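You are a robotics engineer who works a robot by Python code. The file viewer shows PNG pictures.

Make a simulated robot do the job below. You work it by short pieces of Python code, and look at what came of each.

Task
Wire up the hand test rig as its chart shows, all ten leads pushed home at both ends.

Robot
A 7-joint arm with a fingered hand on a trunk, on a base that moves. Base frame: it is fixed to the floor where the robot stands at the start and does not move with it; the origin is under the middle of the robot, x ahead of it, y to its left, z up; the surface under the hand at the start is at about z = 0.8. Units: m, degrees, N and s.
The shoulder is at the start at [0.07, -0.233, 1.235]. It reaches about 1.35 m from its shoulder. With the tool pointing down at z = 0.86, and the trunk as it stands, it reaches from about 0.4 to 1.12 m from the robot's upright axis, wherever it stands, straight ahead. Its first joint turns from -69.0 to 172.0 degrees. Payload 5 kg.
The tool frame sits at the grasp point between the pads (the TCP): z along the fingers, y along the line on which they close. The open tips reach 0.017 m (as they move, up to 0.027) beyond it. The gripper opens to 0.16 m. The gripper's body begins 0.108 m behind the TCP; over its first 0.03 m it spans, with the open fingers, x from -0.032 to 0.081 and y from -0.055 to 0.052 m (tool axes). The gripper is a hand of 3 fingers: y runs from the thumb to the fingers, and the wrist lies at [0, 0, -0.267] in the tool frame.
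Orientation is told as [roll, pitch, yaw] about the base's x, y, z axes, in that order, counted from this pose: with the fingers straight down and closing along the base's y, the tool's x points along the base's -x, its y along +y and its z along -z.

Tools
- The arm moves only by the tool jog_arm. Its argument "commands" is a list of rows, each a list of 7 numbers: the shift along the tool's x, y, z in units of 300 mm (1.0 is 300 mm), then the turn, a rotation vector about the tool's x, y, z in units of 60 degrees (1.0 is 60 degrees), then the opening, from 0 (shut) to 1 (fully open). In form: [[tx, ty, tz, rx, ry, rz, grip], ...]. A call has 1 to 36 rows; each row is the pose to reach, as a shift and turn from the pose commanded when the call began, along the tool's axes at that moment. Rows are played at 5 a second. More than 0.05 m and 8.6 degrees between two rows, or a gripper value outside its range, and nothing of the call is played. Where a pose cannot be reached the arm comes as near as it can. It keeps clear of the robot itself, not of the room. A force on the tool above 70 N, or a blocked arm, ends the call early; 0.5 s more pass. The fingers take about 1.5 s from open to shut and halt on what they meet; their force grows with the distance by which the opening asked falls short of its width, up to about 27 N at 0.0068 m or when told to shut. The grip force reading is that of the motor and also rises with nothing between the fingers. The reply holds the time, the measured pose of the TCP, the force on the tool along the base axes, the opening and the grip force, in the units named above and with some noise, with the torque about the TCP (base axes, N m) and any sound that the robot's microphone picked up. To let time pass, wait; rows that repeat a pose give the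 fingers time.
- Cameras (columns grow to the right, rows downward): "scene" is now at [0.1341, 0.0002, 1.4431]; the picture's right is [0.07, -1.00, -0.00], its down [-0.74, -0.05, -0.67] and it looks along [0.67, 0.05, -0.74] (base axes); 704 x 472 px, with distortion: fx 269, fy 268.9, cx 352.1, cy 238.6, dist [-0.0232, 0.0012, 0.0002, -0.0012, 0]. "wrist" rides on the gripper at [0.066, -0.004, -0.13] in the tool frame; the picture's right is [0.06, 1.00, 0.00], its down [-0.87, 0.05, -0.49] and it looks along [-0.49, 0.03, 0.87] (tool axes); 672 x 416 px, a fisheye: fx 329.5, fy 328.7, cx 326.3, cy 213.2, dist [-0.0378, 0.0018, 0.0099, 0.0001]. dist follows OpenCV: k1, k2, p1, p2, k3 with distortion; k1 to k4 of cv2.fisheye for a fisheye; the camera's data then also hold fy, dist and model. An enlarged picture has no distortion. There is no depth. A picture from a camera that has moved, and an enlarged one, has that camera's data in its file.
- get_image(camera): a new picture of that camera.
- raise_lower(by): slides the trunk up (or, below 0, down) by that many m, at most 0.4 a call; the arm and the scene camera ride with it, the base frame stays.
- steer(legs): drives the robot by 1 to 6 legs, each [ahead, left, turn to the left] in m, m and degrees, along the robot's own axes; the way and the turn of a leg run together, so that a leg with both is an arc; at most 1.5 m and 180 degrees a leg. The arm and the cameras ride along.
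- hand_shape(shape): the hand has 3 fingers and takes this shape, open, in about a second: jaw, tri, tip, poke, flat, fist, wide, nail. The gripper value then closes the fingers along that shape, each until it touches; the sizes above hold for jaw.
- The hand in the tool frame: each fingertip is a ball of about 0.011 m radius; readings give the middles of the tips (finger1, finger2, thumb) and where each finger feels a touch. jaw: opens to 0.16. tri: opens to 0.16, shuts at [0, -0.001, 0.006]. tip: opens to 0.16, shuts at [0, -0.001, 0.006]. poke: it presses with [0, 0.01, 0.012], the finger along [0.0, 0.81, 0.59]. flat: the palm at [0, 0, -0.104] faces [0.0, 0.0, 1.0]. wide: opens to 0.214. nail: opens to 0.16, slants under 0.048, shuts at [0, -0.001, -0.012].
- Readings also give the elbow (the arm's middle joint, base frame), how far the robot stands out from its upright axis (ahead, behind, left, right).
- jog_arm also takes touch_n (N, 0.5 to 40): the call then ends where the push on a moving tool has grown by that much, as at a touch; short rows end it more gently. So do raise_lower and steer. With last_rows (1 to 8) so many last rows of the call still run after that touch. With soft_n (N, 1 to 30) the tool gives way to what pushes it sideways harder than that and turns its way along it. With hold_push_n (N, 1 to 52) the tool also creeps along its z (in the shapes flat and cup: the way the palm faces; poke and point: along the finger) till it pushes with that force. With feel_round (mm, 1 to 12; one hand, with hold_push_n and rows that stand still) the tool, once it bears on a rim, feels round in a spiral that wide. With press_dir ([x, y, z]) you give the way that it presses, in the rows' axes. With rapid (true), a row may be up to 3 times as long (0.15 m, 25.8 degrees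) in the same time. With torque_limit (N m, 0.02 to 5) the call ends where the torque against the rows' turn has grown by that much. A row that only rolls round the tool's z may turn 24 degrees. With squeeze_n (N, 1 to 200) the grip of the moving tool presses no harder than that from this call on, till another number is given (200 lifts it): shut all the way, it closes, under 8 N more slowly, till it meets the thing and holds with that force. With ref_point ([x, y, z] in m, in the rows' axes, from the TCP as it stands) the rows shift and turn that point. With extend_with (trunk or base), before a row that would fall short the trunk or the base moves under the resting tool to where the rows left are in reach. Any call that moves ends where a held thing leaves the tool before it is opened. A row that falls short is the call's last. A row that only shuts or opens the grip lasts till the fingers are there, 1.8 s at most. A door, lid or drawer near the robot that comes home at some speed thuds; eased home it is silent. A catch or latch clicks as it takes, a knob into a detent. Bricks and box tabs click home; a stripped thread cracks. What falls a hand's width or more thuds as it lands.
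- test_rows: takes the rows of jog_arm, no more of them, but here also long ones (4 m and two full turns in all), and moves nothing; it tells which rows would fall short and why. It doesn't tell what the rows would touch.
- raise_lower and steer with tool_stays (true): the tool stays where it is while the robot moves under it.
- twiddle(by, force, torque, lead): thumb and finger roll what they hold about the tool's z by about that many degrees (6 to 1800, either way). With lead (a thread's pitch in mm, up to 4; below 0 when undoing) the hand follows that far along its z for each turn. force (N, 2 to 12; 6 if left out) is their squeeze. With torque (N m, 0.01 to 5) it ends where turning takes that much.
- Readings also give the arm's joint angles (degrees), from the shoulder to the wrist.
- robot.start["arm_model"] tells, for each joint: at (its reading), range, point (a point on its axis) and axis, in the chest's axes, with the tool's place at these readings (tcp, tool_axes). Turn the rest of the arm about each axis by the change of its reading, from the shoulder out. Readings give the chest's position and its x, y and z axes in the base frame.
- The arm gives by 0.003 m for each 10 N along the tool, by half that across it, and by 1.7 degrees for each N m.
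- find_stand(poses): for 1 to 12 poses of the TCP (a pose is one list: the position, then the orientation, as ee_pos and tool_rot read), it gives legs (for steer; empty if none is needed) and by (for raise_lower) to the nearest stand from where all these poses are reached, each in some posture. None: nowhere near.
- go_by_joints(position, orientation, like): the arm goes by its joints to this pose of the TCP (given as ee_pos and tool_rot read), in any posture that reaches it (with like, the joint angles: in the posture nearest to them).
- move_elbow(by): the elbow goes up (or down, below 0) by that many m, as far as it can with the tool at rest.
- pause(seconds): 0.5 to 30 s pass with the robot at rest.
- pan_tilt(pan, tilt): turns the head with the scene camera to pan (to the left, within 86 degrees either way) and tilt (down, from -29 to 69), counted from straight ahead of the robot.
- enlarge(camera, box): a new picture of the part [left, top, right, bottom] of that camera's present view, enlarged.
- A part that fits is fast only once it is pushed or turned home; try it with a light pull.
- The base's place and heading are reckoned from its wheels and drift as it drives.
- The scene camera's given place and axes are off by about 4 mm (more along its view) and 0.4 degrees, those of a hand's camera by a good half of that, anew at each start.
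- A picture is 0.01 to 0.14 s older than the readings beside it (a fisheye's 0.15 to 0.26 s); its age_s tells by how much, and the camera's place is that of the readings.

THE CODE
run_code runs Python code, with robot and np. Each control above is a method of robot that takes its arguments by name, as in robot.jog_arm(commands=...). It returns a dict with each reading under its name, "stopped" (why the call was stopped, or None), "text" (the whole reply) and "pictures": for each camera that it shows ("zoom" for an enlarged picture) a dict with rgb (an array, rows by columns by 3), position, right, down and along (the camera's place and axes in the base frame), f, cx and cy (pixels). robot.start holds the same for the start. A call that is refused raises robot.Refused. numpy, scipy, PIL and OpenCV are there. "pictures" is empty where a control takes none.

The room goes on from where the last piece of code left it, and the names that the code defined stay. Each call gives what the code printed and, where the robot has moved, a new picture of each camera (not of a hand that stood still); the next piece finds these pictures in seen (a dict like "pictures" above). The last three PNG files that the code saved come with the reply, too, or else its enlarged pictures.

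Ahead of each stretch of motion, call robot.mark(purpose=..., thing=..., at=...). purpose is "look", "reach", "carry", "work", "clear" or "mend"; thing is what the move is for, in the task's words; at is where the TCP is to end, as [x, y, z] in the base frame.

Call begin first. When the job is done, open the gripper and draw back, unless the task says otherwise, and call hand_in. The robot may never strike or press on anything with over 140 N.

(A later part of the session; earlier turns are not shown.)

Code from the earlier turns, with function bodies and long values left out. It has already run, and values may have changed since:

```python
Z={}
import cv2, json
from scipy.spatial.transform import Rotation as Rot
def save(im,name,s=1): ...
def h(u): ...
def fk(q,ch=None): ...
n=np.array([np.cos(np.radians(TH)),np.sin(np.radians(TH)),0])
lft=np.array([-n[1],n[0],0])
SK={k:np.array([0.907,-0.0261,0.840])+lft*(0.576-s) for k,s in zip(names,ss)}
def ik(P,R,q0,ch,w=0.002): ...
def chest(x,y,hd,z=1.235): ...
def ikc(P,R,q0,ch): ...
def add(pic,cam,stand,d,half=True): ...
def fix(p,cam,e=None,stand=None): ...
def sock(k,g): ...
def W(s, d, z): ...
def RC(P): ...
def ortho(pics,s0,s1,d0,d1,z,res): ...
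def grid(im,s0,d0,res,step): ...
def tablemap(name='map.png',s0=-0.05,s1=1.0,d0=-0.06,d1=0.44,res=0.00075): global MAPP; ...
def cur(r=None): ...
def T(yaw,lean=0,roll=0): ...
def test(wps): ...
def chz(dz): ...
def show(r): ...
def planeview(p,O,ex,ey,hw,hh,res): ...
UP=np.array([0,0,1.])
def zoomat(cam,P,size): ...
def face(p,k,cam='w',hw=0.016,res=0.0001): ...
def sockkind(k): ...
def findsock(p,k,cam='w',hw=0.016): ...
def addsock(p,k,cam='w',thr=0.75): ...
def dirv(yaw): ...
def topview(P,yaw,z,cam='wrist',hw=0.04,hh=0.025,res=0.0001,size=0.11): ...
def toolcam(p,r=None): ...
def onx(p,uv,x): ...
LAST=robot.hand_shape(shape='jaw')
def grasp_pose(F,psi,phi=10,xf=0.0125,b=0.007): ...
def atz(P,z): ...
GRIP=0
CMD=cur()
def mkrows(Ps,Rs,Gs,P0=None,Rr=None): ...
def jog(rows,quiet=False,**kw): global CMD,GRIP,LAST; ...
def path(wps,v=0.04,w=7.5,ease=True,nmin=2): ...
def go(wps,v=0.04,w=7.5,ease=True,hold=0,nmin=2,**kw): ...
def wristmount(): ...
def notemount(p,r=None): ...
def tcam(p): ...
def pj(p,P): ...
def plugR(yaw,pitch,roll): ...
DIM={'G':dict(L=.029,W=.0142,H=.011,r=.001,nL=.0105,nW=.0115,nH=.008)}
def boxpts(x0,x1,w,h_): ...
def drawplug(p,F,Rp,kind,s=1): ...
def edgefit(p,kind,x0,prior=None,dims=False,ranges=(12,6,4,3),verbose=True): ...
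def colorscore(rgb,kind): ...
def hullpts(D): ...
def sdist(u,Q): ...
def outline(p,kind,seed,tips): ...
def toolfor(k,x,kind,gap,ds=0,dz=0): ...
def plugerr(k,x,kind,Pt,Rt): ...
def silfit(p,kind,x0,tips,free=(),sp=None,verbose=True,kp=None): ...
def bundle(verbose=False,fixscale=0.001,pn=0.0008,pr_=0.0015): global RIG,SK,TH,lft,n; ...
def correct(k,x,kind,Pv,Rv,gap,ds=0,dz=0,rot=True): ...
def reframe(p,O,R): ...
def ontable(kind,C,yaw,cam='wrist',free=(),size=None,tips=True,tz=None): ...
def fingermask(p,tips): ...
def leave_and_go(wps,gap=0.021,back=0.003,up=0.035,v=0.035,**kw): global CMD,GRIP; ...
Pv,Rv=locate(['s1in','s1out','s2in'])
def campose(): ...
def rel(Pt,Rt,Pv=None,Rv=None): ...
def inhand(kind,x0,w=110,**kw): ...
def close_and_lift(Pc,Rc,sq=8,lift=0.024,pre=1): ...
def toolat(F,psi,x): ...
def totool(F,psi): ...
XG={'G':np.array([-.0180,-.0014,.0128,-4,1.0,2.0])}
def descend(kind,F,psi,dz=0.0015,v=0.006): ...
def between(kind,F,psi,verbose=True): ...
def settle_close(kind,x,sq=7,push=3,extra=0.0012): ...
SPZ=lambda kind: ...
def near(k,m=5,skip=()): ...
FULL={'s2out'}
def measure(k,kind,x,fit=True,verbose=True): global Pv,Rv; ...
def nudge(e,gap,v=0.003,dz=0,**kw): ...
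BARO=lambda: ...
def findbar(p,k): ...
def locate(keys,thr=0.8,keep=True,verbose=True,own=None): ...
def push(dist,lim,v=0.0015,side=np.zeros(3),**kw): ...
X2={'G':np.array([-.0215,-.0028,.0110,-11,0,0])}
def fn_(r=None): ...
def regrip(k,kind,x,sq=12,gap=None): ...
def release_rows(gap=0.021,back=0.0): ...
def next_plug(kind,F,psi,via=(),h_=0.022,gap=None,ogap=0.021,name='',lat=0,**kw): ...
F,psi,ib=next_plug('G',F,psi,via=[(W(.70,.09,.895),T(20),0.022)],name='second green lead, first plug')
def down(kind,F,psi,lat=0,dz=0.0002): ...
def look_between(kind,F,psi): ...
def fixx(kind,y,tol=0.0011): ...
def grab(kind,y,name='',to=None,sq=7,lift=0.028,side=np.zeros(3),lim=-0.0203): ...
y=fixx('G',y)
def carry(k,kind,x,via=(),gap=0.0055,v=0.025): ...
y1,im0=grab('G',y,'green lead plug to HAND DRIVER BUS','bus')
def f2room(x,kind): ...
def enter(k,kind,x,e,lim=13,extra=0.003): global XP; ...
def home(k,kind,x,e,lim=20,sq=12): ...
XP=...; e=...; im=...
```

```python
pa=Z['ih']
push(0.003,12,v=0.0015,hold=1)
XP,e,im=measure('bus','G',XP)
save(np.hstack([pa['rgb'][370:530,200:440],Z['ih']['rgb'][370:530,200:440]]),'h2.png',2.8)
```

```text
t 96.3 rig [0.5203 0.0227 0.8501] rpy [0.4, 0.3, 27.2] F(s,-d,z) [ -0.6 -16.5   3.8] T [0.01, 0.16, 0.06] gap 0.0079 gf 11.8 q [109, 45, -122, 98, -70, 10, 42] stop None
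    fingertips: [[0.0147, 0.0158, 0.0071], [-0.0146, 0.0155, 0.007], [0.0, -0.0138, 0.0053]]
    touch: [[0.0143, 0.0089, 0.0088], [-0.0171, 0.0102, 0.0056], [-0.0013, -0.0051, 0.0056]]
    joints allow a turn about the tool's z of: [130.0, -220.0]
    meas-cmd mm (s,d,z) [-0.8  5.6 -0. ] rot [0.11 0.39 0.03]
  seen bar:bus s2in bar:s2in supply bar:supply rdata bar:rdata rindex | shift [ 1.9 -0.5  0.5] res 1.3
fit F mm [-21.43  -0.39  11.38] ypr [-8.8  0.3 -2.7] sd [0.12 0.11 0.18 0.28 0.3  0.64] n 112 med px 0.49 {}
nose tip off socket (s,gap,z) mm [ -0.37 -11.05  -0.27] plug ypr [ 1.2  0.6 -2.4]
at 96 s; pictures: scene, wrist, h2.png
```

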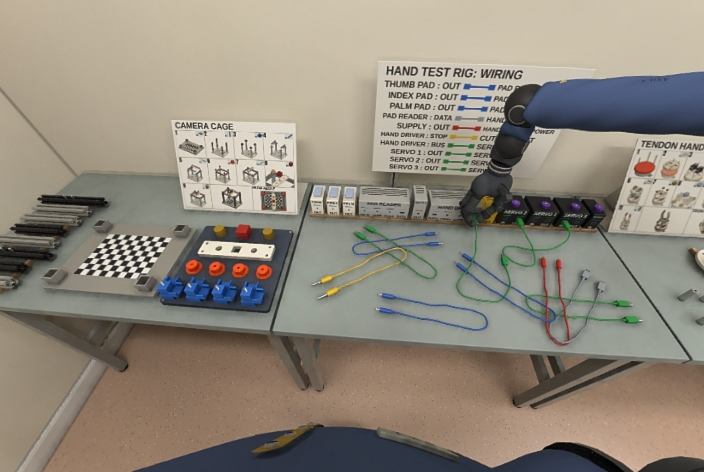

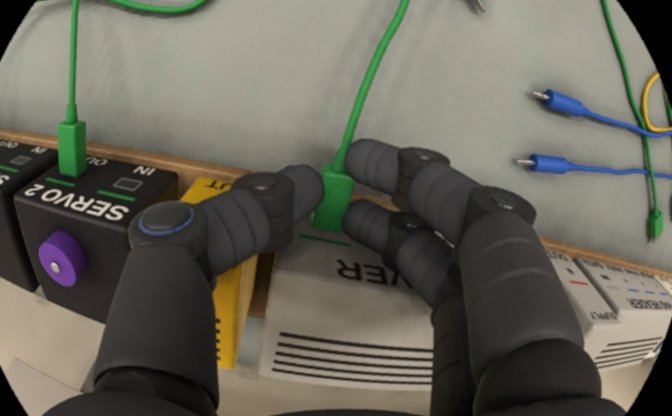

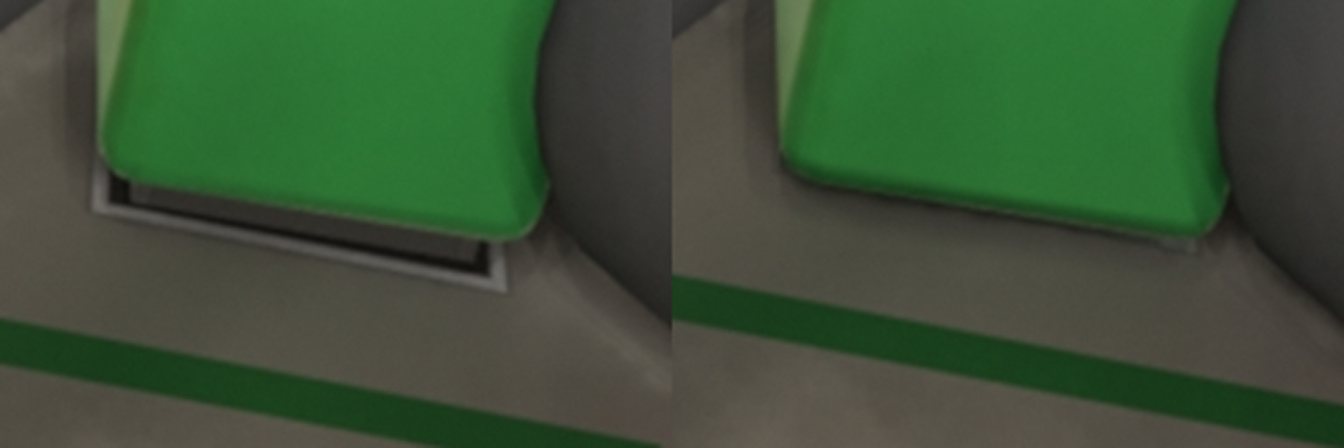

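```python
FULL.add('bus')
def home(k,kind,x,e,lim=22,sq=13,extra=0.0062):
    x,i1,i2=regrip(k,kind,x,sq=sq)
    push(DIM[kind]['nL']+e[1]+extra,lim,v=0.002,hold=1)
    x,e,im=measure(k,kind,x)
    return x,e,np.hstack([i1,im])
def local(s,d,half=0.08,name='loc.png',cam='scene',z=0.805):
    p=fix(zoomat(cam,W(s,d,z),half*3.2),cam[0]);res=half*2/700
    im=grid(ortho([p],s-half,s+half,d-half,d+half,z,res),s-half,d-half,res,0.02)
    if name: save(im,name)
    return im
local(.6,.17,0.1);
```

```text
at 96 s; pictures: loc.png
```

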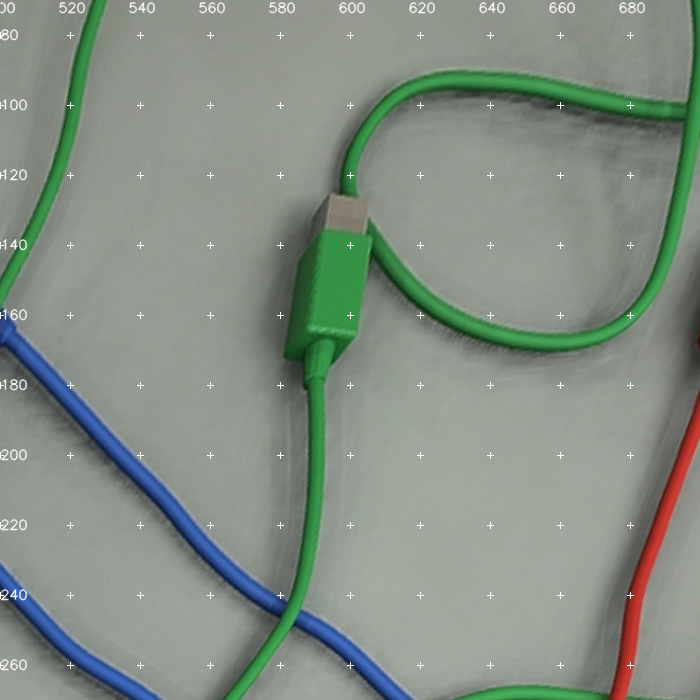

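```python
F,psi,ia=ontable('G',W(.594,.153,.8),6,'scene')
F,psi,ib=next_plug('G',F,psi,name='second green lead, second plug',lat=0.003,gap=0.021)
p,im=topview(F-dirv(psi)*0.015,psi,0.803,size=0.12,hw=0.04,hh=0.04,res=0.00012)
save(np.hstack([cv2.resize(im,(672,672)),ib]),'h2.png')
```

```text
G scene F rig [0.5948 0.1419 0.8066] yaw 8.1 []
t 99.1 rig [0.5894 0.1583 0.8389] rpy [-2.0, -0.9, 12.4] F(s,-d,z) [-0.9 -0.2  1. ] T [0.02, -0.01, 0.0] gap 0.0219 gf 0.0 q [112, 59, -124, 116, -73, 1, 60] stop None
    fingertips: [[0.0143, 0.022, 0.006], [-0.0149, 0.0201, 0.0057], [0.0004, -0.0222, 0.005]]
    joints allow a turn about the tool's z of: [110.0, -230.0]
    meas-cmd mm (s,d,z) [ 0.9 -0.6 -2.6] rot [ 0.07 -0.03  0.25]
G wrist F rig [0.5954 0.1443 0.8065] yaw 7.7 []
at 99 s; pictures: scene, wrist, h2.png
```

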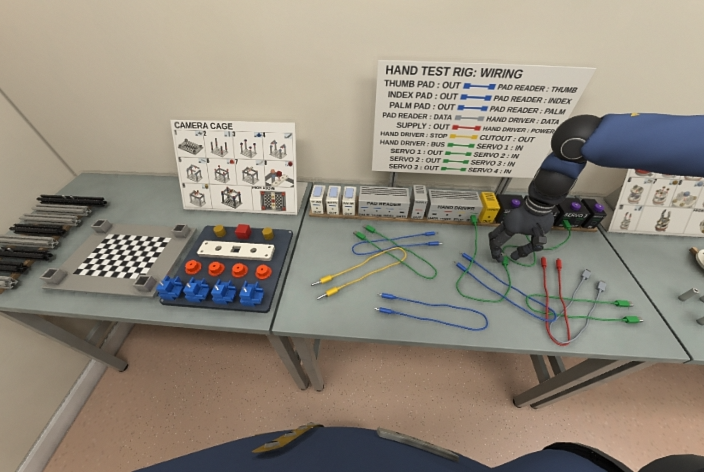

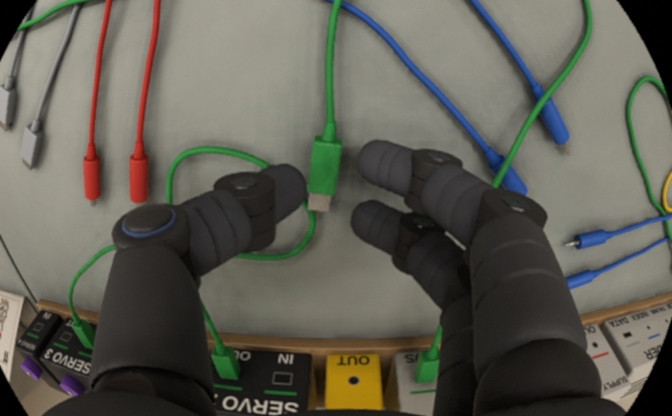

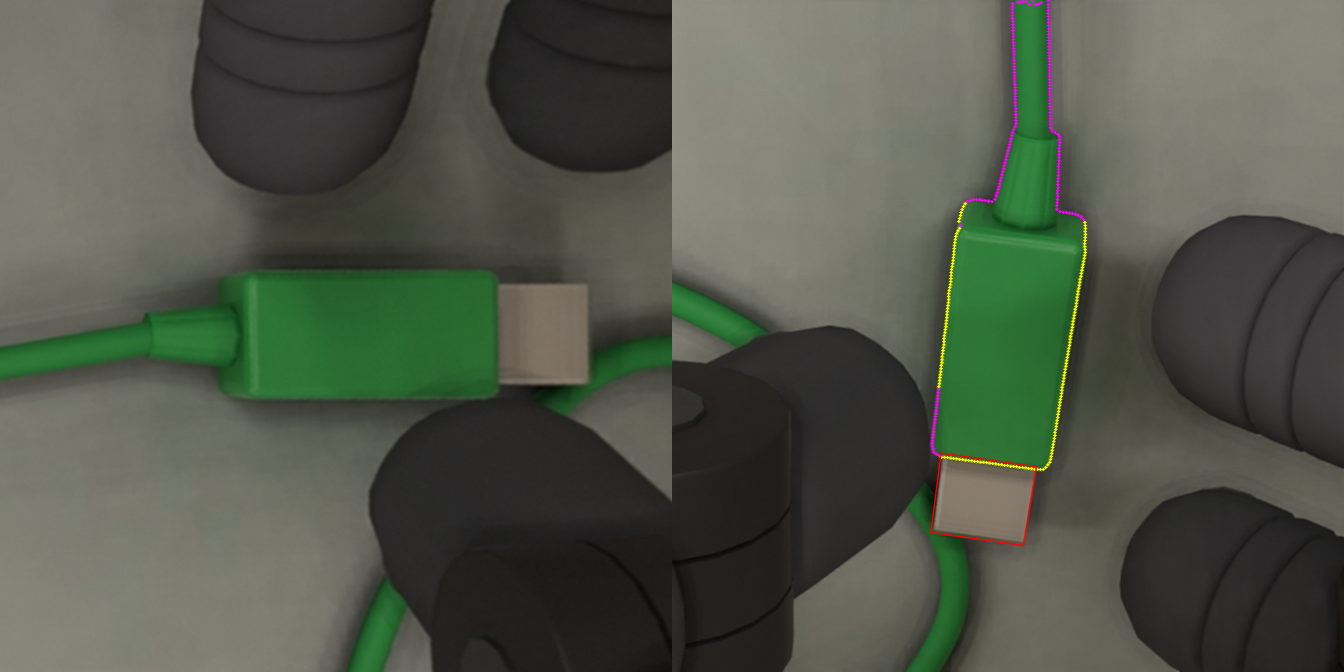

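```python
def down(kind,F,psi,lat=0,dz=-0.0005,bias=0.0012):
    G,RG=toolat(F,psi,XG[kind]);G=G+np.cross(UP,dirv(psi))*lat-dirv(psi)*bias;Pc,Rc=rel(G+UP*dz,RG)
    go([(Pc+UP*0.009,Rc,None),(Pc,Rc,None)],v=0.007,hold=1)
    return look_between(kind,F,psi)
y,im=down('G',F,psi,lat=0.002);y=fixx('G',y)
y1,im0=grab('G',y,'green lead plug to SERVO 1 IN','s1in');save(im0,'h1.png')
if y1 is not None and y1[0]>-0.0203:
    XP=y1.copy();XP[2]=(XP[2]+.0136)/2
    XP,e,im=carry('s1in','G',XP,via=[(W(.68,.115,.872),T(20),None)]);save(im,'h2.png')
```

```text
t 100.3 rig [0.5893 0.165  0.8201] rpy [-1.9, -0.6, 11.4] F(s,-d,z) [-0.3  0.3  1.1] T [0.01, 0.04, 0.0] gap 0.0219 gf 0.0 q [111, 59, -125, 117, -72, 0, 61] stop None
    fingertips: [[0.0143, 0.022, 0.006], [-0.0149, 0.0201, 0.0057], [0.0004, -0.0222, 0.005]]
    joints allow a turn about the tool's z of: [110.0, -230.0]
    meas-cmd mm (s,d,z) [ 0.3  0.4 -1.5] rot [ 0.03  0.36 -0.08]
fit F mm [-21.26  -3.57  15.2 ] ypr [-3.5  0.9  1.9] sd [0.16 0.04 0.26 0.11 0.2  0.19] n 251 med px 0.46 {}
kinematic z 14.8
fit F mm [-19.97  -0.31  14.39] ypr [6.1 0.9 1.7] sd [0.12 0.03 0.2  0.11 0.2  0.17] n 273 med px 0.39 {}
t 102.4 rig [0.5882 0.1599 0.8174] rpy [-1.9, -0.6, 11.4] F(s,-d,z) [-0.6  0.3  3.5] T [0.0, 0.03, 0.0] gap 0.0112 gf 7.3 q [111, 59, -125, 116, -72, 0, 61] stop None
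    mean force: [-0.2, 0.5, 3.12]
    fingertips: [[0.0145, 0.0127, 0.0058], [-0.0157, 0.0164, 0.0056], [0.0002, -0.0182, 0.0049]]
    touch: [[0.015, 0.0087, 0.0112], [-0.0137, 0.0081, 0.0073], [0.0011, -0.009, 0.0063]]
    joints allow a turn about the tool's z of: [110.0, -230.0]
    meas-cmd mm (s,d,z) [0. 0. 0.] rot [0. 0. 0.]
fit F mm [-18.86   0.22  13.52] ypr [3.7 1.  2.5] sd [0.25 0.05 0.39 0.22 0.96 0.5 ] n 139 med px 0.42 {}
t 103.8 rig [0.5883 0.1606 0.8463] rpy [-1.9, -0.8, 11.5] F(s,-d,z) [-0.3 -0.1  0. ] T [0.03, -0.01, 0.0] gap 0.0113 gf 4.8 q [113, 60, -124, 117, -74, 2, 61] stop None
    fingertips: [[0.0148, 0.0138, 0.0056], [-0.0157, 0.0164, 0.0056], [0.0002, -0.0182, 0.0049]]
    touch: [[0.0109, 0.0061, 0.0079], [-0.0145, 0.0067, 0.0068], [0.0005, -0.0096, 0.0075]]
    joints allow a turn about the tool's z of: [110.0, -230.0]
    meas-cmd mm (s,d,z) [0.1 0.7 0.9] rot [ 0.04 -0.2   0.1 ]
fit F mm [-18.62  -0.25  13.42] ypr [1.1 1.4 1.6] sd [0.18 0.08 0.32 0.15 0.9  0.72] n 161 med px 0.26 {}
t 106.6 rig [0.7239 0.036  0.8512] rpy [-1.6, -1.5, 16.2] F(s,-d,z) [-0.   0.3 -0.5] T [0.0, -0.04, 0.0] gap 0.0106 gf 5.0 q [111, 58, -125, 93, -72, 7, 34] stop None
    fingertips: [[0.0148, 0.0138, 0.0056], [-0.0149, 0.0144, 0.0055], [0.0002, -0.0182, 0.0049]]
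    touch: [[0.0104, 0.0069, 0.0062], [-0.015, 0.0053, 0.0069], [0.0005, -0.0083, 0.008]]
    joints allow a turn about the tool's z of: [140.0, -210.0]
    meas-cmd mm (s,d,z) [ 1.6  1.4 -0.3] rot [-0.1  -0.37 -0.  ]
  seen bar:s1in s3out bar:s3out cutout s4in bar:s4in stop bar:stop | shift [ 1.4  0.2 -0.6] res 0.8
fit F mm [-19.22  -0.92  13.54] ypr [-2.1  1.4  2.5] sd [0.12 0.08 0.18 0.17 0.3  0.72] n 137 med px 0.24 {}
nose tip off socket (s,gap,z) mm [2.96 5.97 0.6 ] plug ypr [-3.2 -0.3  1. ]
at 109 s; pictures: scene, wrist, h1.png, h2.png
```

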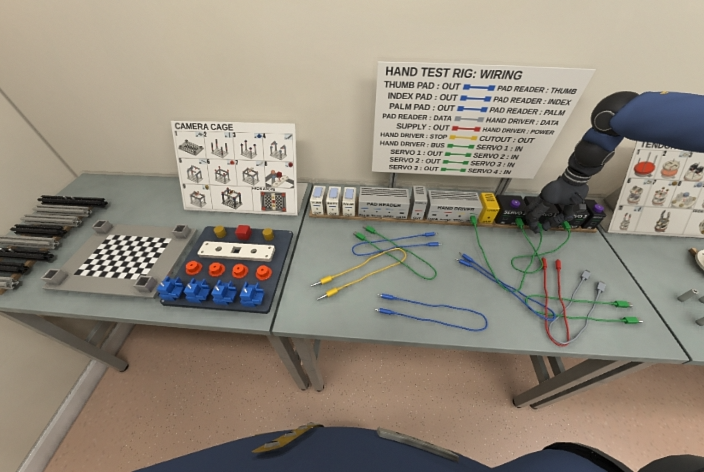

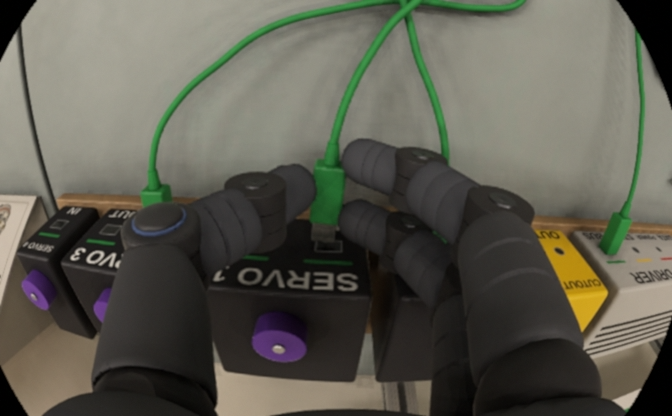

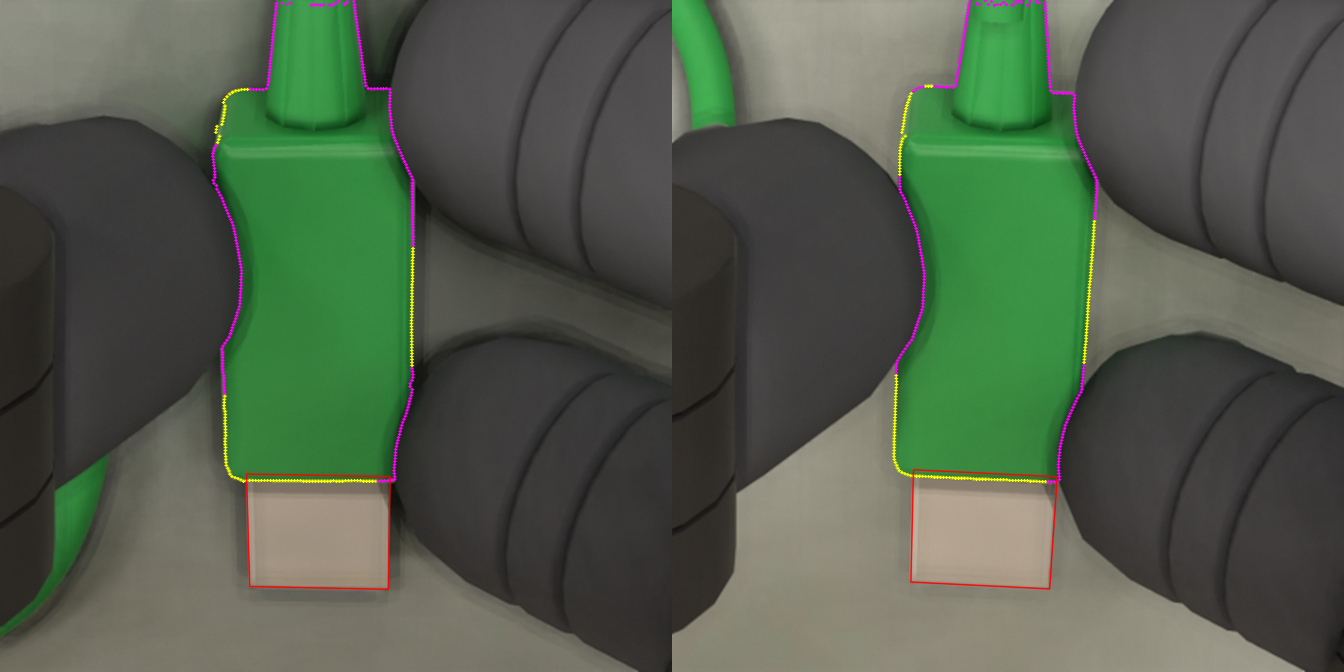

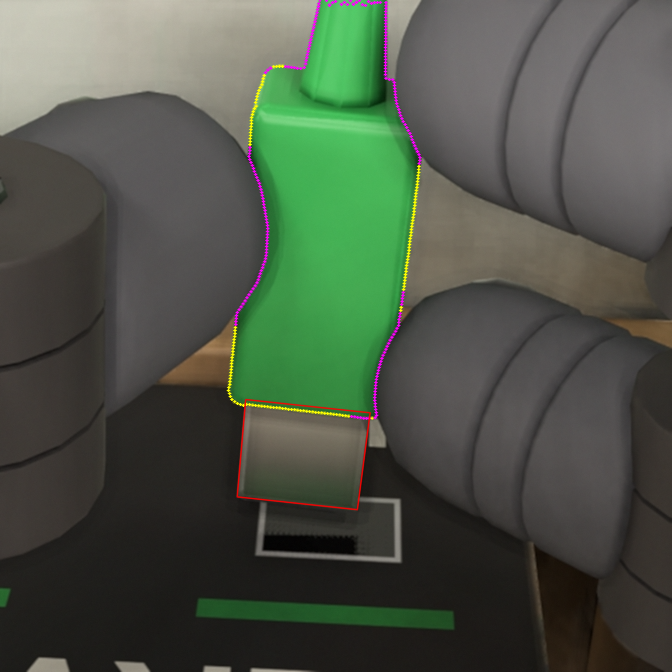

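```python
def align(k,kind,x,gap):
    Pt,Rt=toolfor(k,x,kind,gap)
    if DIM[kind].get('round'):
        a=Rv@plugR(*x[3:6])[:,0];Q=Rot.from_rotvec(np.cross(a,n)).as_matrix();Rt=Q@Rv
        Pt=SK[k]-n*(gap+DIM[kind]['nL'])-Rt@x[:3]
    ang=np.degrees(Rot.from_matrix(Rt@Rv.T).magnitude())
    if ang<1.5:
        tip=x[:3]+plugR(*x[3:6])[:,0]*DIM[kind]['nL'];Pt=Pt+Rt@tip-Rv@tip;Rt=Rv
    return CMD[0]+(Pt-Pv),(Rt@Rv.T)@CMD[1],ang
def enter(k,kind,x,e,lim=13,extra=0.003,tol=0.0014):
    robot.mark(purpose='work',thing='plug into socket '+k,at=list(CMD[0]+n*0.016))
    for gap in (0.0028,0.002):
        Pc,Rc,ang=align(k,kind,x,gap)
        if np.hypot(e[0],e[2])>tol or ang>2.5:
            go([(Pc,Rc,None)],v=0.003,ease=False,hold=1);x,e,im=measure(k,kind,x)
    dep=min(f2room(x,kind),DIM[kind]['nL']);print('room %.1f'%(dep*1000))
    g0=min(e[1],0.0015);Pc,Rc,ang=align(k,kind,x,g0)
    go([(Pc,Rc,None,0.002),(Pc+n*(g0+dep+extra),Rc,None,0.0018)],ease=False,touch_n=lim)
    return measure(k,kind,x)
XP,e,im=enter('s1in','G',XP,e);save(im,'h1.png')
if -0.0105<e[1]<-0.003:
    XP,e,im=home('s1in','G',XP,e);save(im,'h2.png')
```

```text
t 109.5 rig [0.7225 0.033  0.8524] rpy [-2.3, -1.1, 19.5] F(s,-d,z) [-0.3  0.1 -0.9] T [-0.01, 0.03, 0.0] gap 0.0106 gf 4.5 q [112, 57, -127, 92, -72, 8, 31] stop None
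    fingertips: [[0.0148, 0.0138, 0.0056], [-0.0149, 0.0144, 0.0055], [0.0002, -0.0182, 0.0049]]
    touch: [[0.0095, 0.0071, 0.0071], [-0.0148, 0.0058, 0.0068], [0.0005, -0.0083, 0.0075]]
    joints allow a turn about the tool's z of: [140.0, -200.0]
    meas-cmd mm (s,d,z) [1.7 1.5 1.3] rot [ 0.16 -0.21  0.07]
  seen bar:s1in s3out bar:s3out s4in bar:s4in stop bar:stop | shift [ 0.7 -0.2 -0.4] res 0.9
fit F mm [-19.26  -0.91  13.55] ypr [-2.2  1.4  3.2] sd [0.12 0.09 0.18 0.18 0.3  0.7 ] n 140 med px 0.26 {}
nose tip off socket (s,gap,z) mm [-0.08  2.35  0.1 ] plug ypr [-0.   0.2  0.9]
room 5.9
t 112.9 rig [0.7215 0.0248 0.8524] rpy [-2.4, -0.9, 19.6] F(s,-d,z) [ -0.8 -11.3   2.8] T [0.01, 0.02, 0.09] gap 0.0096 gf 6.9 q [112, 56, -126, 91, -72, 9, 31] stop None
    fingertips: [[0.0147, 0.0152, 0.0053], [-0.0149, 0.0144, 0.0055], [-0.0003, -0.0167, 0.0056]]
    touch: [[0.0114, 0.0079, 0.008], [-0.0168, 0.0093, 0.0058], [-0.0012, -0.0074, 0.008]]
    joints allow a turn about the tool's z of: [140.0, -200.0]
    meas-cmd mm (s,d,z) [0.6 4.6 1.4] rot [-0.   -0.06  0.17]
  seen bar:s1in s3out bar:s3out cutout s4in bar:s4in stop bar:stop | shift [ 2.2  1.3 -0.3] res 1.1
fit F mm [-18.29  -1.15  13.57] ypr [-4.9  1.4  3.1] sd [0.12 0.11 0.18 0.25 0.3  0.62] n 121 med px 0.27 {}
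nose tip off socket (s,gap,z) mm [-0.14 -5.1   0.89] plug ypr [-2.6  0.4  0.9]
fit F mm [-21.35  -0.81  10.44] ypr [-13.2   0.1  -1.1] sd [0.15 0.04 0.24 0.13 0.45 0.33] n 292 med px 0.30 {}
t 117.5 rig [0.7255 0.0268 0.8481] rpy [-0.4, -0.4, 26.8] F(s,-d,z) [-0.2  0.3 -1.4] T [-0.07, 0.02, -0.01] gap 0.0107 gf 13.1 q [112, 57, -127, 90, -71, 10, 22] stop None
    mean force: [-0.46, -0.14, 0.29]
    fingertips: [[0.0146, 0.014, 0.0066], [-0.0146, 0.0155, 0.0058], [0.0001, -0.0145, 0.0046]]
    touch: [[0.0147, 0.0071, 0.008], [-0.0137, 0.0076, 0.0056], [-0.0006, -0.005, 0.0036]]
    joints allow a turn about the tool's z of: [150.0, -190.0]
    meas-cmd mm (s,d,z) [ 1.7 -1.   0.3] rot [-0.12 -0.5  -0.26]
fit F mm [-21.96  -1.56  10.02] ypr [-9.8  0.  -1.8] sd [0.17 0.06 0.27 0.18 0.48 0.46] n 128 med px 0.49 {}
t 119.5 rig [0.7249 0.0201 0.8484] rpy [-0.3, 0.1, 27.2] F(s,-d,z) [  0.2 -15.9  -0.5] T [-0.02, 0.1, 0.11] gap 0.0106 gf 13.6 q [111, 56, -126, 88, -72, 12, 21] stop None
    fingertips: [[0.0146, 0.014, 0.0066], [-0.0151, 0.0156, 0.0059], [0.0001, -0.0145, 0.0046]]
    touch: [[0.0139, 0.0091, 0.0081], [-0.0185, 0.0109, 0.006], [-0.0016, -0.0061, 0.0051]]
    joints allow a turn about the tool's z of: [150.0, -190.0]
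    heard: snap
    meas-cmd mm (s,d,z) [1.2 4.6 0.6] rot [-0.26 -0.01  0.14]
  seen bar:s1in s3out bar:s3out s4in bar:s4in stop bar:stop power | shift [ 1.1  0.2 -0.3] res 1.0
fit F mm [-20.87  -1.27   9.92] ypr [-9.3  0.1 -3.4] sd [0.12 0.08 0.18 0.21 0.3  0.5 ] n 118 med px 0.47 {}
nose tip off socket (s,gap,z) mm [  0.05 -11.11   0.61] plug ypr [ 0.4  0.1 -3.7]
at 120 s; pictures: scene, wrist, h1.png, h2.png
```

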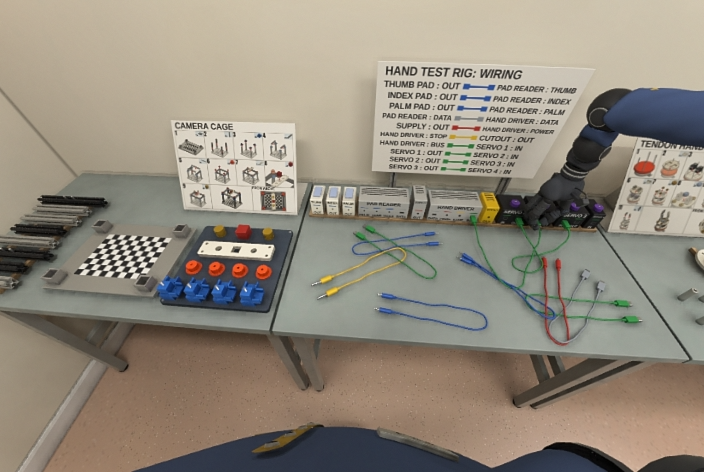

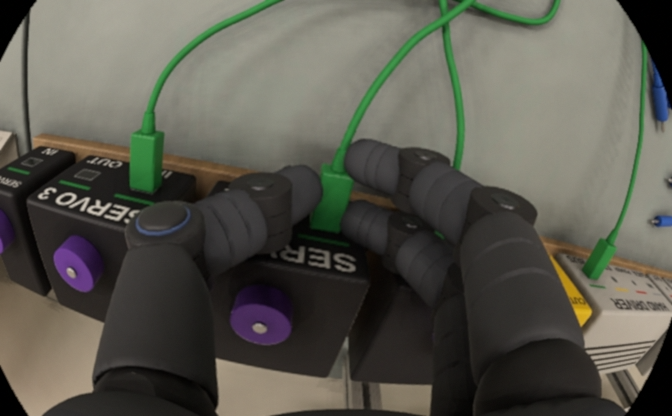

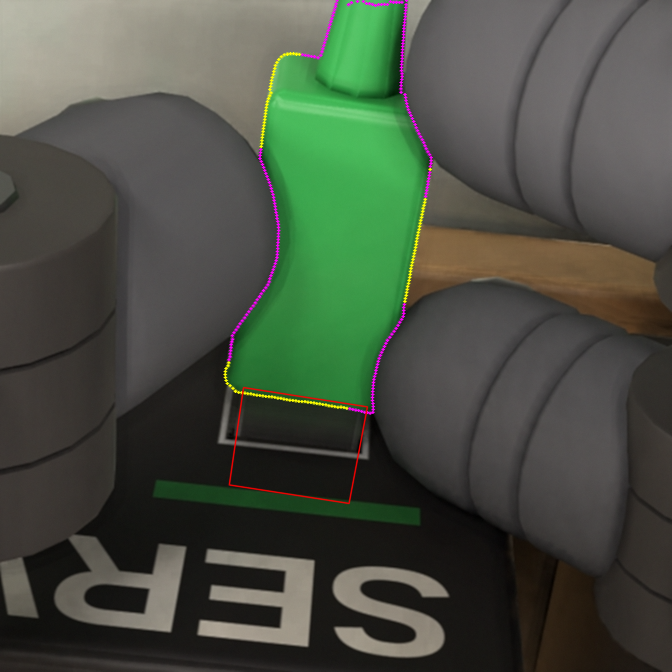

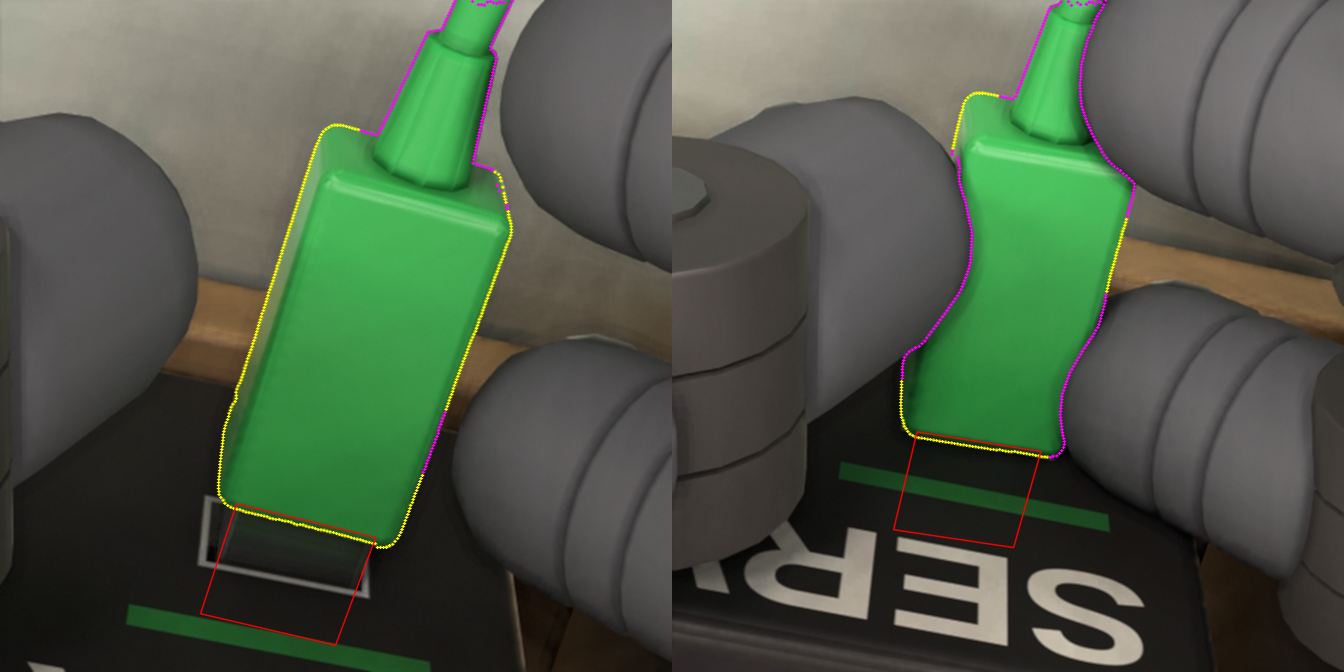

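```python
FULL.add('s1in')
X2['G']=np.array([-.0235,-.0028,.0112,-10,0,0])
def repress(k,kind,short=0.0013):
    Pt,Rt=toolfor(k,X2[kind],kind,-DIM[kind]['nL']+short)
    base=CMD[0]-n*max(0,fn_())*0.00022;Pc=base+(Pt-Pv);Rc=(Rt@Rv.T)@CMD[1]
    robot.mark(purpose='mend',thing='plug in socket '+k,at=list(Pt))
    leave_and_go([(Pc+UP*0.036-n*0.004,Rc,0.022),(Pc+UP*0.012-n*0.001,Rc,0.022,0.015)],back=0,up=0.033)
    y,im=inhand(kind,X2[kind]+[0,0,.012,0,0,0],sp=[.005,.005,.002,3,.3,.5]);print('above',y[:3]*1000)
    Pw,Rw=locate([k]+near(k,4,skip=[k]),own=k)
    Pc=CMD[0]+(Pt-Pw);Rc=CMD[1]
    go([(Pc,Rc,None)],v=0.006,ease=False,hold=1,quiet=True)
    y,i1=inhand(kind,X2[kind],sp=[.005,.005,.001,3,.3,.5])
    jog(mkrows([Pc],[Rc],[0]),squeeze_n=13,quiet=True)
    push(short+0.0058,22,v=0.002,hold=1)
    x,e,im=measure(k,kind,y)
    return x,e,np.hstack([i1,im])
XP,e,im=repress('s3in','G');save(im,'h2.png')
```

```text
t 121.9 rig [0.8183 0.026  0.8635] rpy [-0.1, -0.3, 27.5] F(s,-d,z) [-0.4 -0.2  0.8] T [0.0, 0.0, 0.01] gap 0.0216 gf 0.1 q [114, 59, -130, 82, -72, 14, 11] stop None
    fingertips: [[0.0149, 0.0214, 0.0071], [-0.0149, 0.0212, 0.0069], [-0.0004, -0.0228, 0.0041]]
    joints allow a turn about the tool's z of: [160.0, -180.0]
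    meas-cmd mm (s,d,z) [-0.3  1.8  3.1] rot [-0.16 -0.33  0.19]
fit F mm [-23.31  -3.84  25.28] ypr [-11.3   0.   -1. ] sd [0.16 0.04 0.3  0.13 0.29 0.29] n 294 med px 0.31 {}
above [-23.307   -3.8385  25.2818]
  seen bar:s3in s4in bar:s4in s2in bar:s2in cutout | shift [2.8 0.1 1.9] res 0.8
fit F mm [-23.56  -3.28  11.41] ypr [-11.3   0.1  -1.2] sd [0.15 0.04 0.24 0.12 0.29 0.28] n 315 med px 0.56 {}
t 125.2 rig [0.82   0.0239 0.8474] rpy [0.0, 0.0, 27.4] F(s,-d,z) [ -0.5 -18.5   1.9] T [-0.03, 0.16, -0.08] gap 0.0055 gf 13.2 q [112, 59, -130, 81, -71, 14, 11] stop None
    fingertips: [[0.0145, 0.0137, 0.0066], [-0.0159, 0.0141, 0.0062], [-0.0003, -0.0162, 0.0048]]
    touch: [[0.0153, 0.0059, 0.0078], [-0.0142, 0.0069, 0.007], [-0.0006, -0.0068, 0.0047]]
    joints allow a turn about the tool's z of: [160.0, -180.0]
    meas-cmd mm (s,d,z) [0.5 6.9 2.4] rot [-0.21 -0.02  0.09]
  seen bar:s3in s4in s2in bar:s2in cutout | shift [1.3 1.4 0.1] res 1.1
fit F mm [-24.63  -2.58  11.37] ypr [-9.7  0.1 -2.4] sd [0.14 0.06 0.2  0.18 0.3  0.52] n 110 med px 0.65 {}
nose tip off socket (s,gap,z) mm [  0.15 -12.17  -1.83] plug ypr [ 0.4  0.  -2.4]
at 125 s; pictures: scene, wrist, h2.png
```

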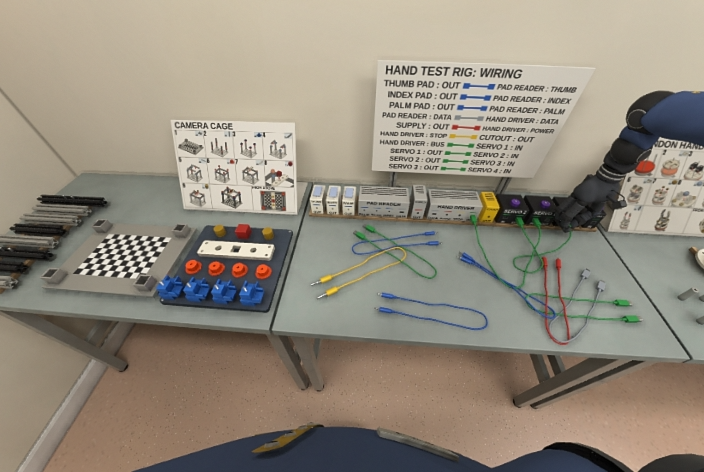

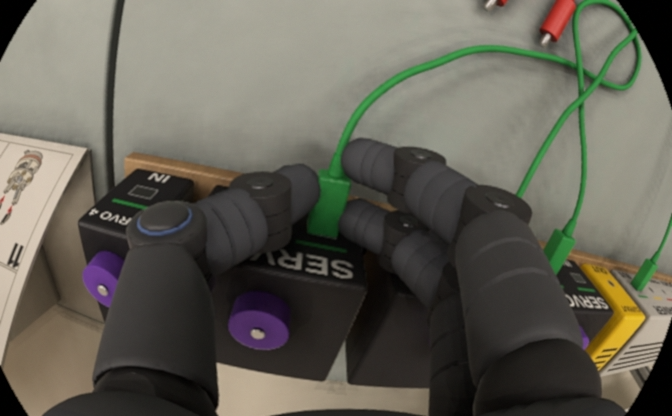

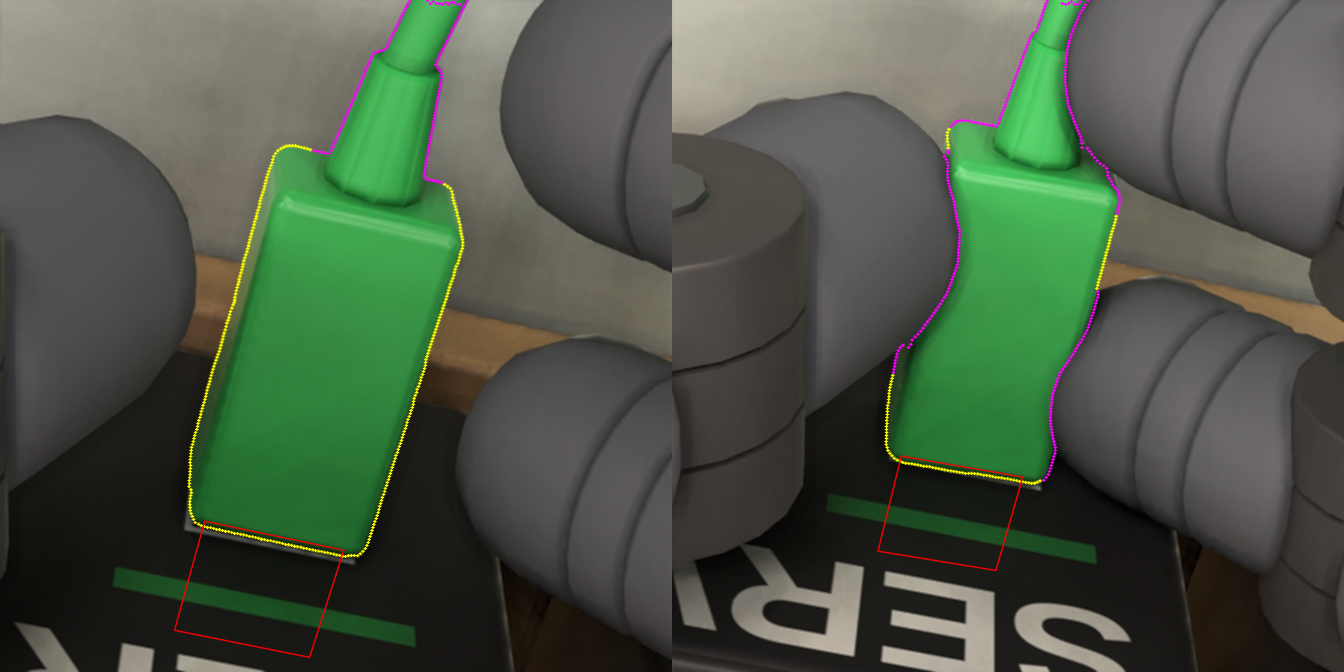

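```python
def plugerr(k,x,kind,Pt,Rt):
    Rp=Rt@plugR(*x[3:6]);Fw=Pt+Rt@x[:3];tip=Fw+Rp[:,0]*DIM[kind]['nL'];e=tip-SK[k]
    ypr=Rot.from_matrix(np.array([n,lft,UP])@Rp).as_euler('ZYX',degrees=True)
    c=Pt+Rt@tcam(Z['ih'])['position'];r_=Fw-c;Fz=Fw+r_*(SK[k][2]-Fw[2])/r_[2]
    print('nose tip off socket (s,gap,z) mm',(np.array([-e@lft,-e@n,e[2]])*1000).round(2),'plug ypr',ypr.round(1),'| body gap if level with socket %.2f'%(-(Fz-SK[k])@n*1000))
    global BG;BG=-(Fz-SK[k])@n
    return np.array([-e@lft,-e@n,e[2]]),ypr
XP,e,im=repress('s2out','G',short=0.001);save(im,'h2.png');tablemap();
```

```text
t 128.5 rig [0.6696 0.024  0.8613] rpy [0.2, -0.5, 27.4] F(s,-d,z) [0.3 0.9 0.2] T [0.0, -0.01, -0.01] gap 0.0215 gf 0.2 q [112, 54, -126, 93, -71, 11, 27] stop None
    fingertips: [[0.0148, 0.0215, 0.0072], [-0.0148, 0.0207, 0.0058], [0.0, -0.0218, 0.0054]]
    joints allow a turn about the tool's z of: [150.0, -200.0]
    meas-cmd mm (s,d,z) [0.5 1.  2.6] rot [ 0.17 -0.45  0.16]
fit F mm [-21.84  -3.21  22.07] ypr [-10.5   0.1  -1.2] sd [0.16 0.04 0.28 0.13 0.29 0.3 ] n 268 med px 0.46 {}
above [-21.8364  -3.2083  22.0715]
  seen bar:s2out s1out bar:s1out stop bar:stop s3out bar:s3out power | shift [ 1.4  0.3 -0.3] res 1.0
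fit F mm [-23.93  -2.67   9.81] ypr [-10.6   0.2  -1.4] sd [0.15 0.04 0.23 0.12 0.29 0.3 ] n 278 med px 0.66 {}
t 131.9 rig [0.6708 0.0236 0.8476] rpy [0.2, 0.0, 27.3] F(s,-d,z) [  0.1 -15.4   3.4] T [-0.04, 0.15, -0.05] gap 0.0072 gf 13.4 q [111, 54, -126, 92, -71, 11, 27] stop None
    fingertips: [[0.0149, 0.0133, 0.0075], [-0.0149, 0.0157, 0.005], [0.0, -0.0158, 0.0056]]
    touch: [[0.0153, 0.0059, 0.0088], [-0.0142, 0.007, 0.0065], [-0.0011, -0.007, 0.0058]]
    joints allow a turn about the tool's z of: [150.0, -200.0]
    meas-cmd mm (s,d,z) [1.2 6.1 1. ] rot [-0.06 -0.01  0.06]
  seen bar:s2out s1out s3out bar:s3out stop bar:stop power | shift [ 2.7  0.5 -0.6] res 1.0
fit F mm [-23.42  -2.22   9.72] ypr [-8.3  0.1 -1.8] sd [0.13 0.05 0.18 0.18 0.3  0.52] n 127 med px 0.47 {}
nose tip off socket (s,gap,z) mm [  0.26 -10.87  -0.16] plug ypr [ 1.7  0.2 -1.5] | body gap if level with socket 0.30
at 132 s; pictures: scene, wrist, h2.png, map.png
```

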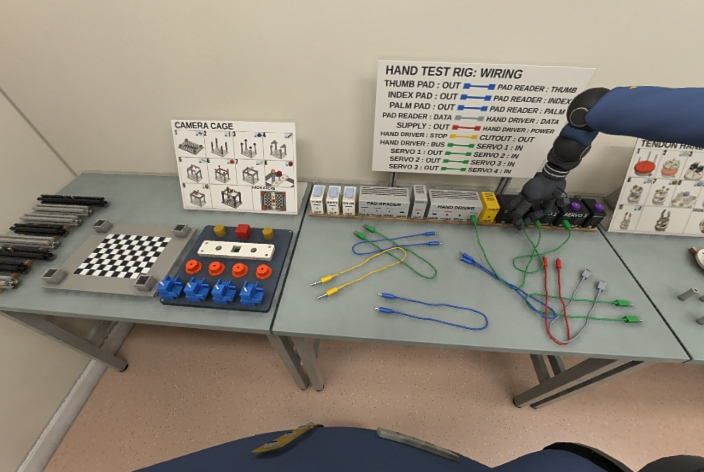

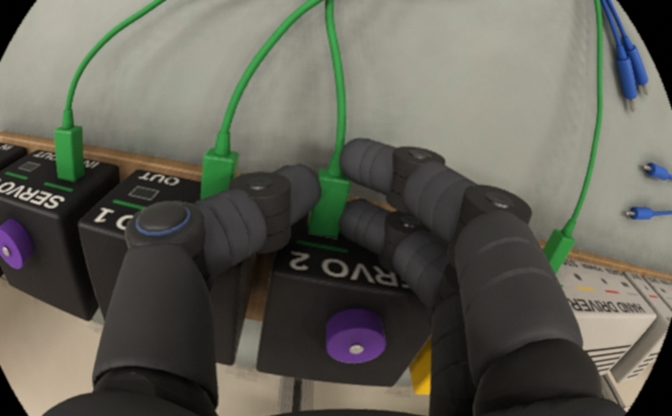

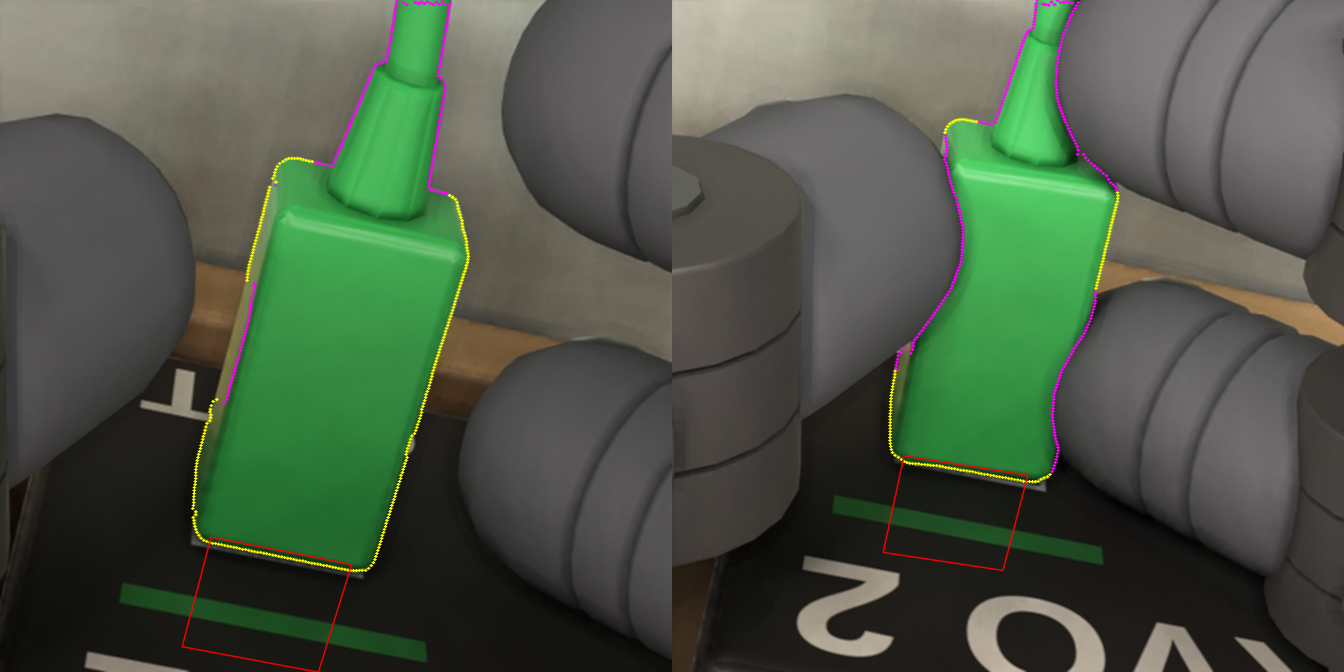

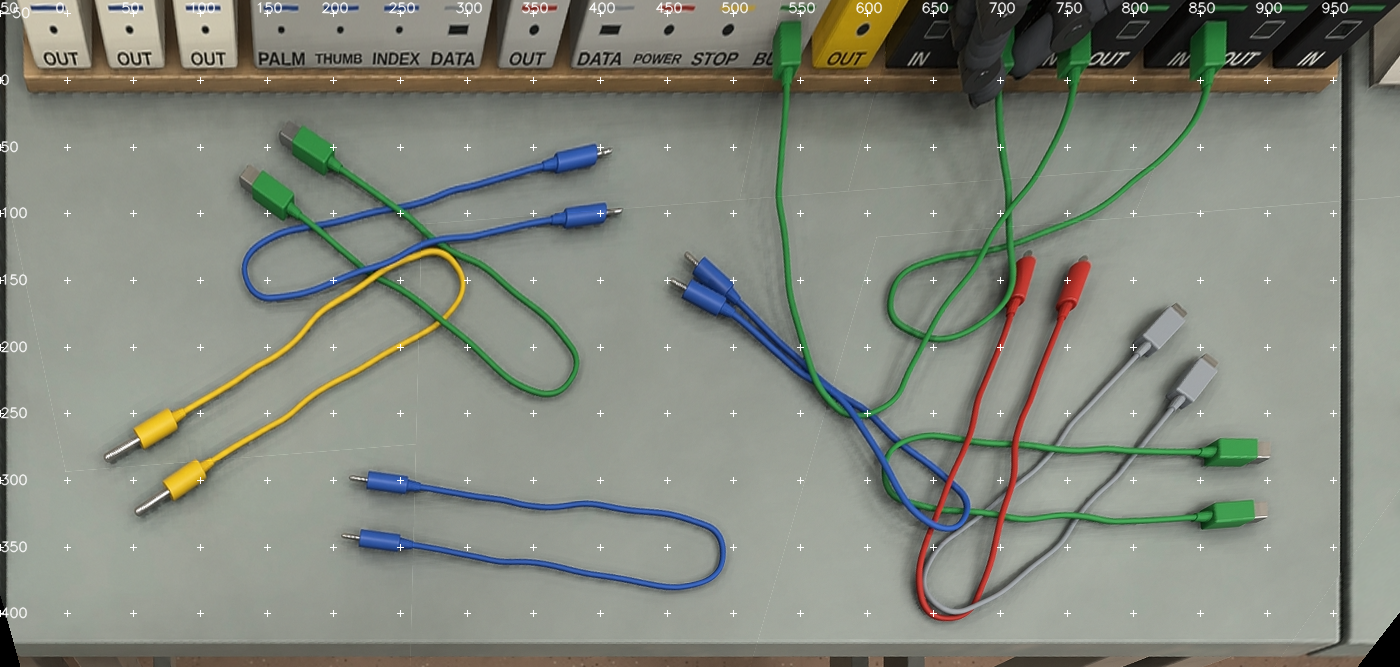

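```python
a=local(.66,.335,0.075,None);b=local(.56,.20,0.11,None);save(np.hstack([a,b]),'l1.png')
a=local(.245,.14,0.075,None);b=local(.70,.16,0.075,None);save(np.hstack([a,b]),'l2.png')
```

```text
Traceback (most recent call last):
  File "code74", line 2, in <module>
    a=local(.66,.335,0.075,None);b=local(.56,.20,0.11,None);save(np.hstack([a,b]),'l1.png')
                                                                 ~~~~~~~~~^^^^^^^
ValueError: all the input array dimensions except for the concatenation axis must match exactly, but along dimension 0, the array at index 0 has size 701 and the array at index 1 has size 700
at 132 s; pictures: 627_zoom.png, 629_zoom.png
```

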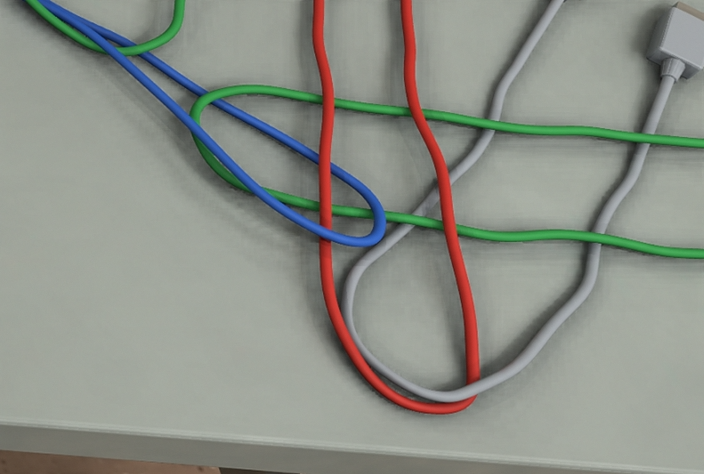

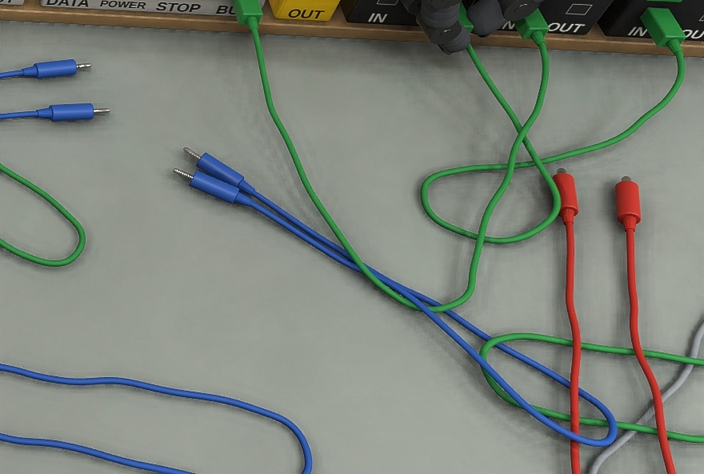

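```python
save(zoomat('scene',W(.25,.14,.8),0.3),'l1.png',1.6);save(zoomat('scene',W(.55,.21,.8),0.25),'l2.png',1.6)
```

```text
at 132 s; pictures: l1.png, l2.png
```

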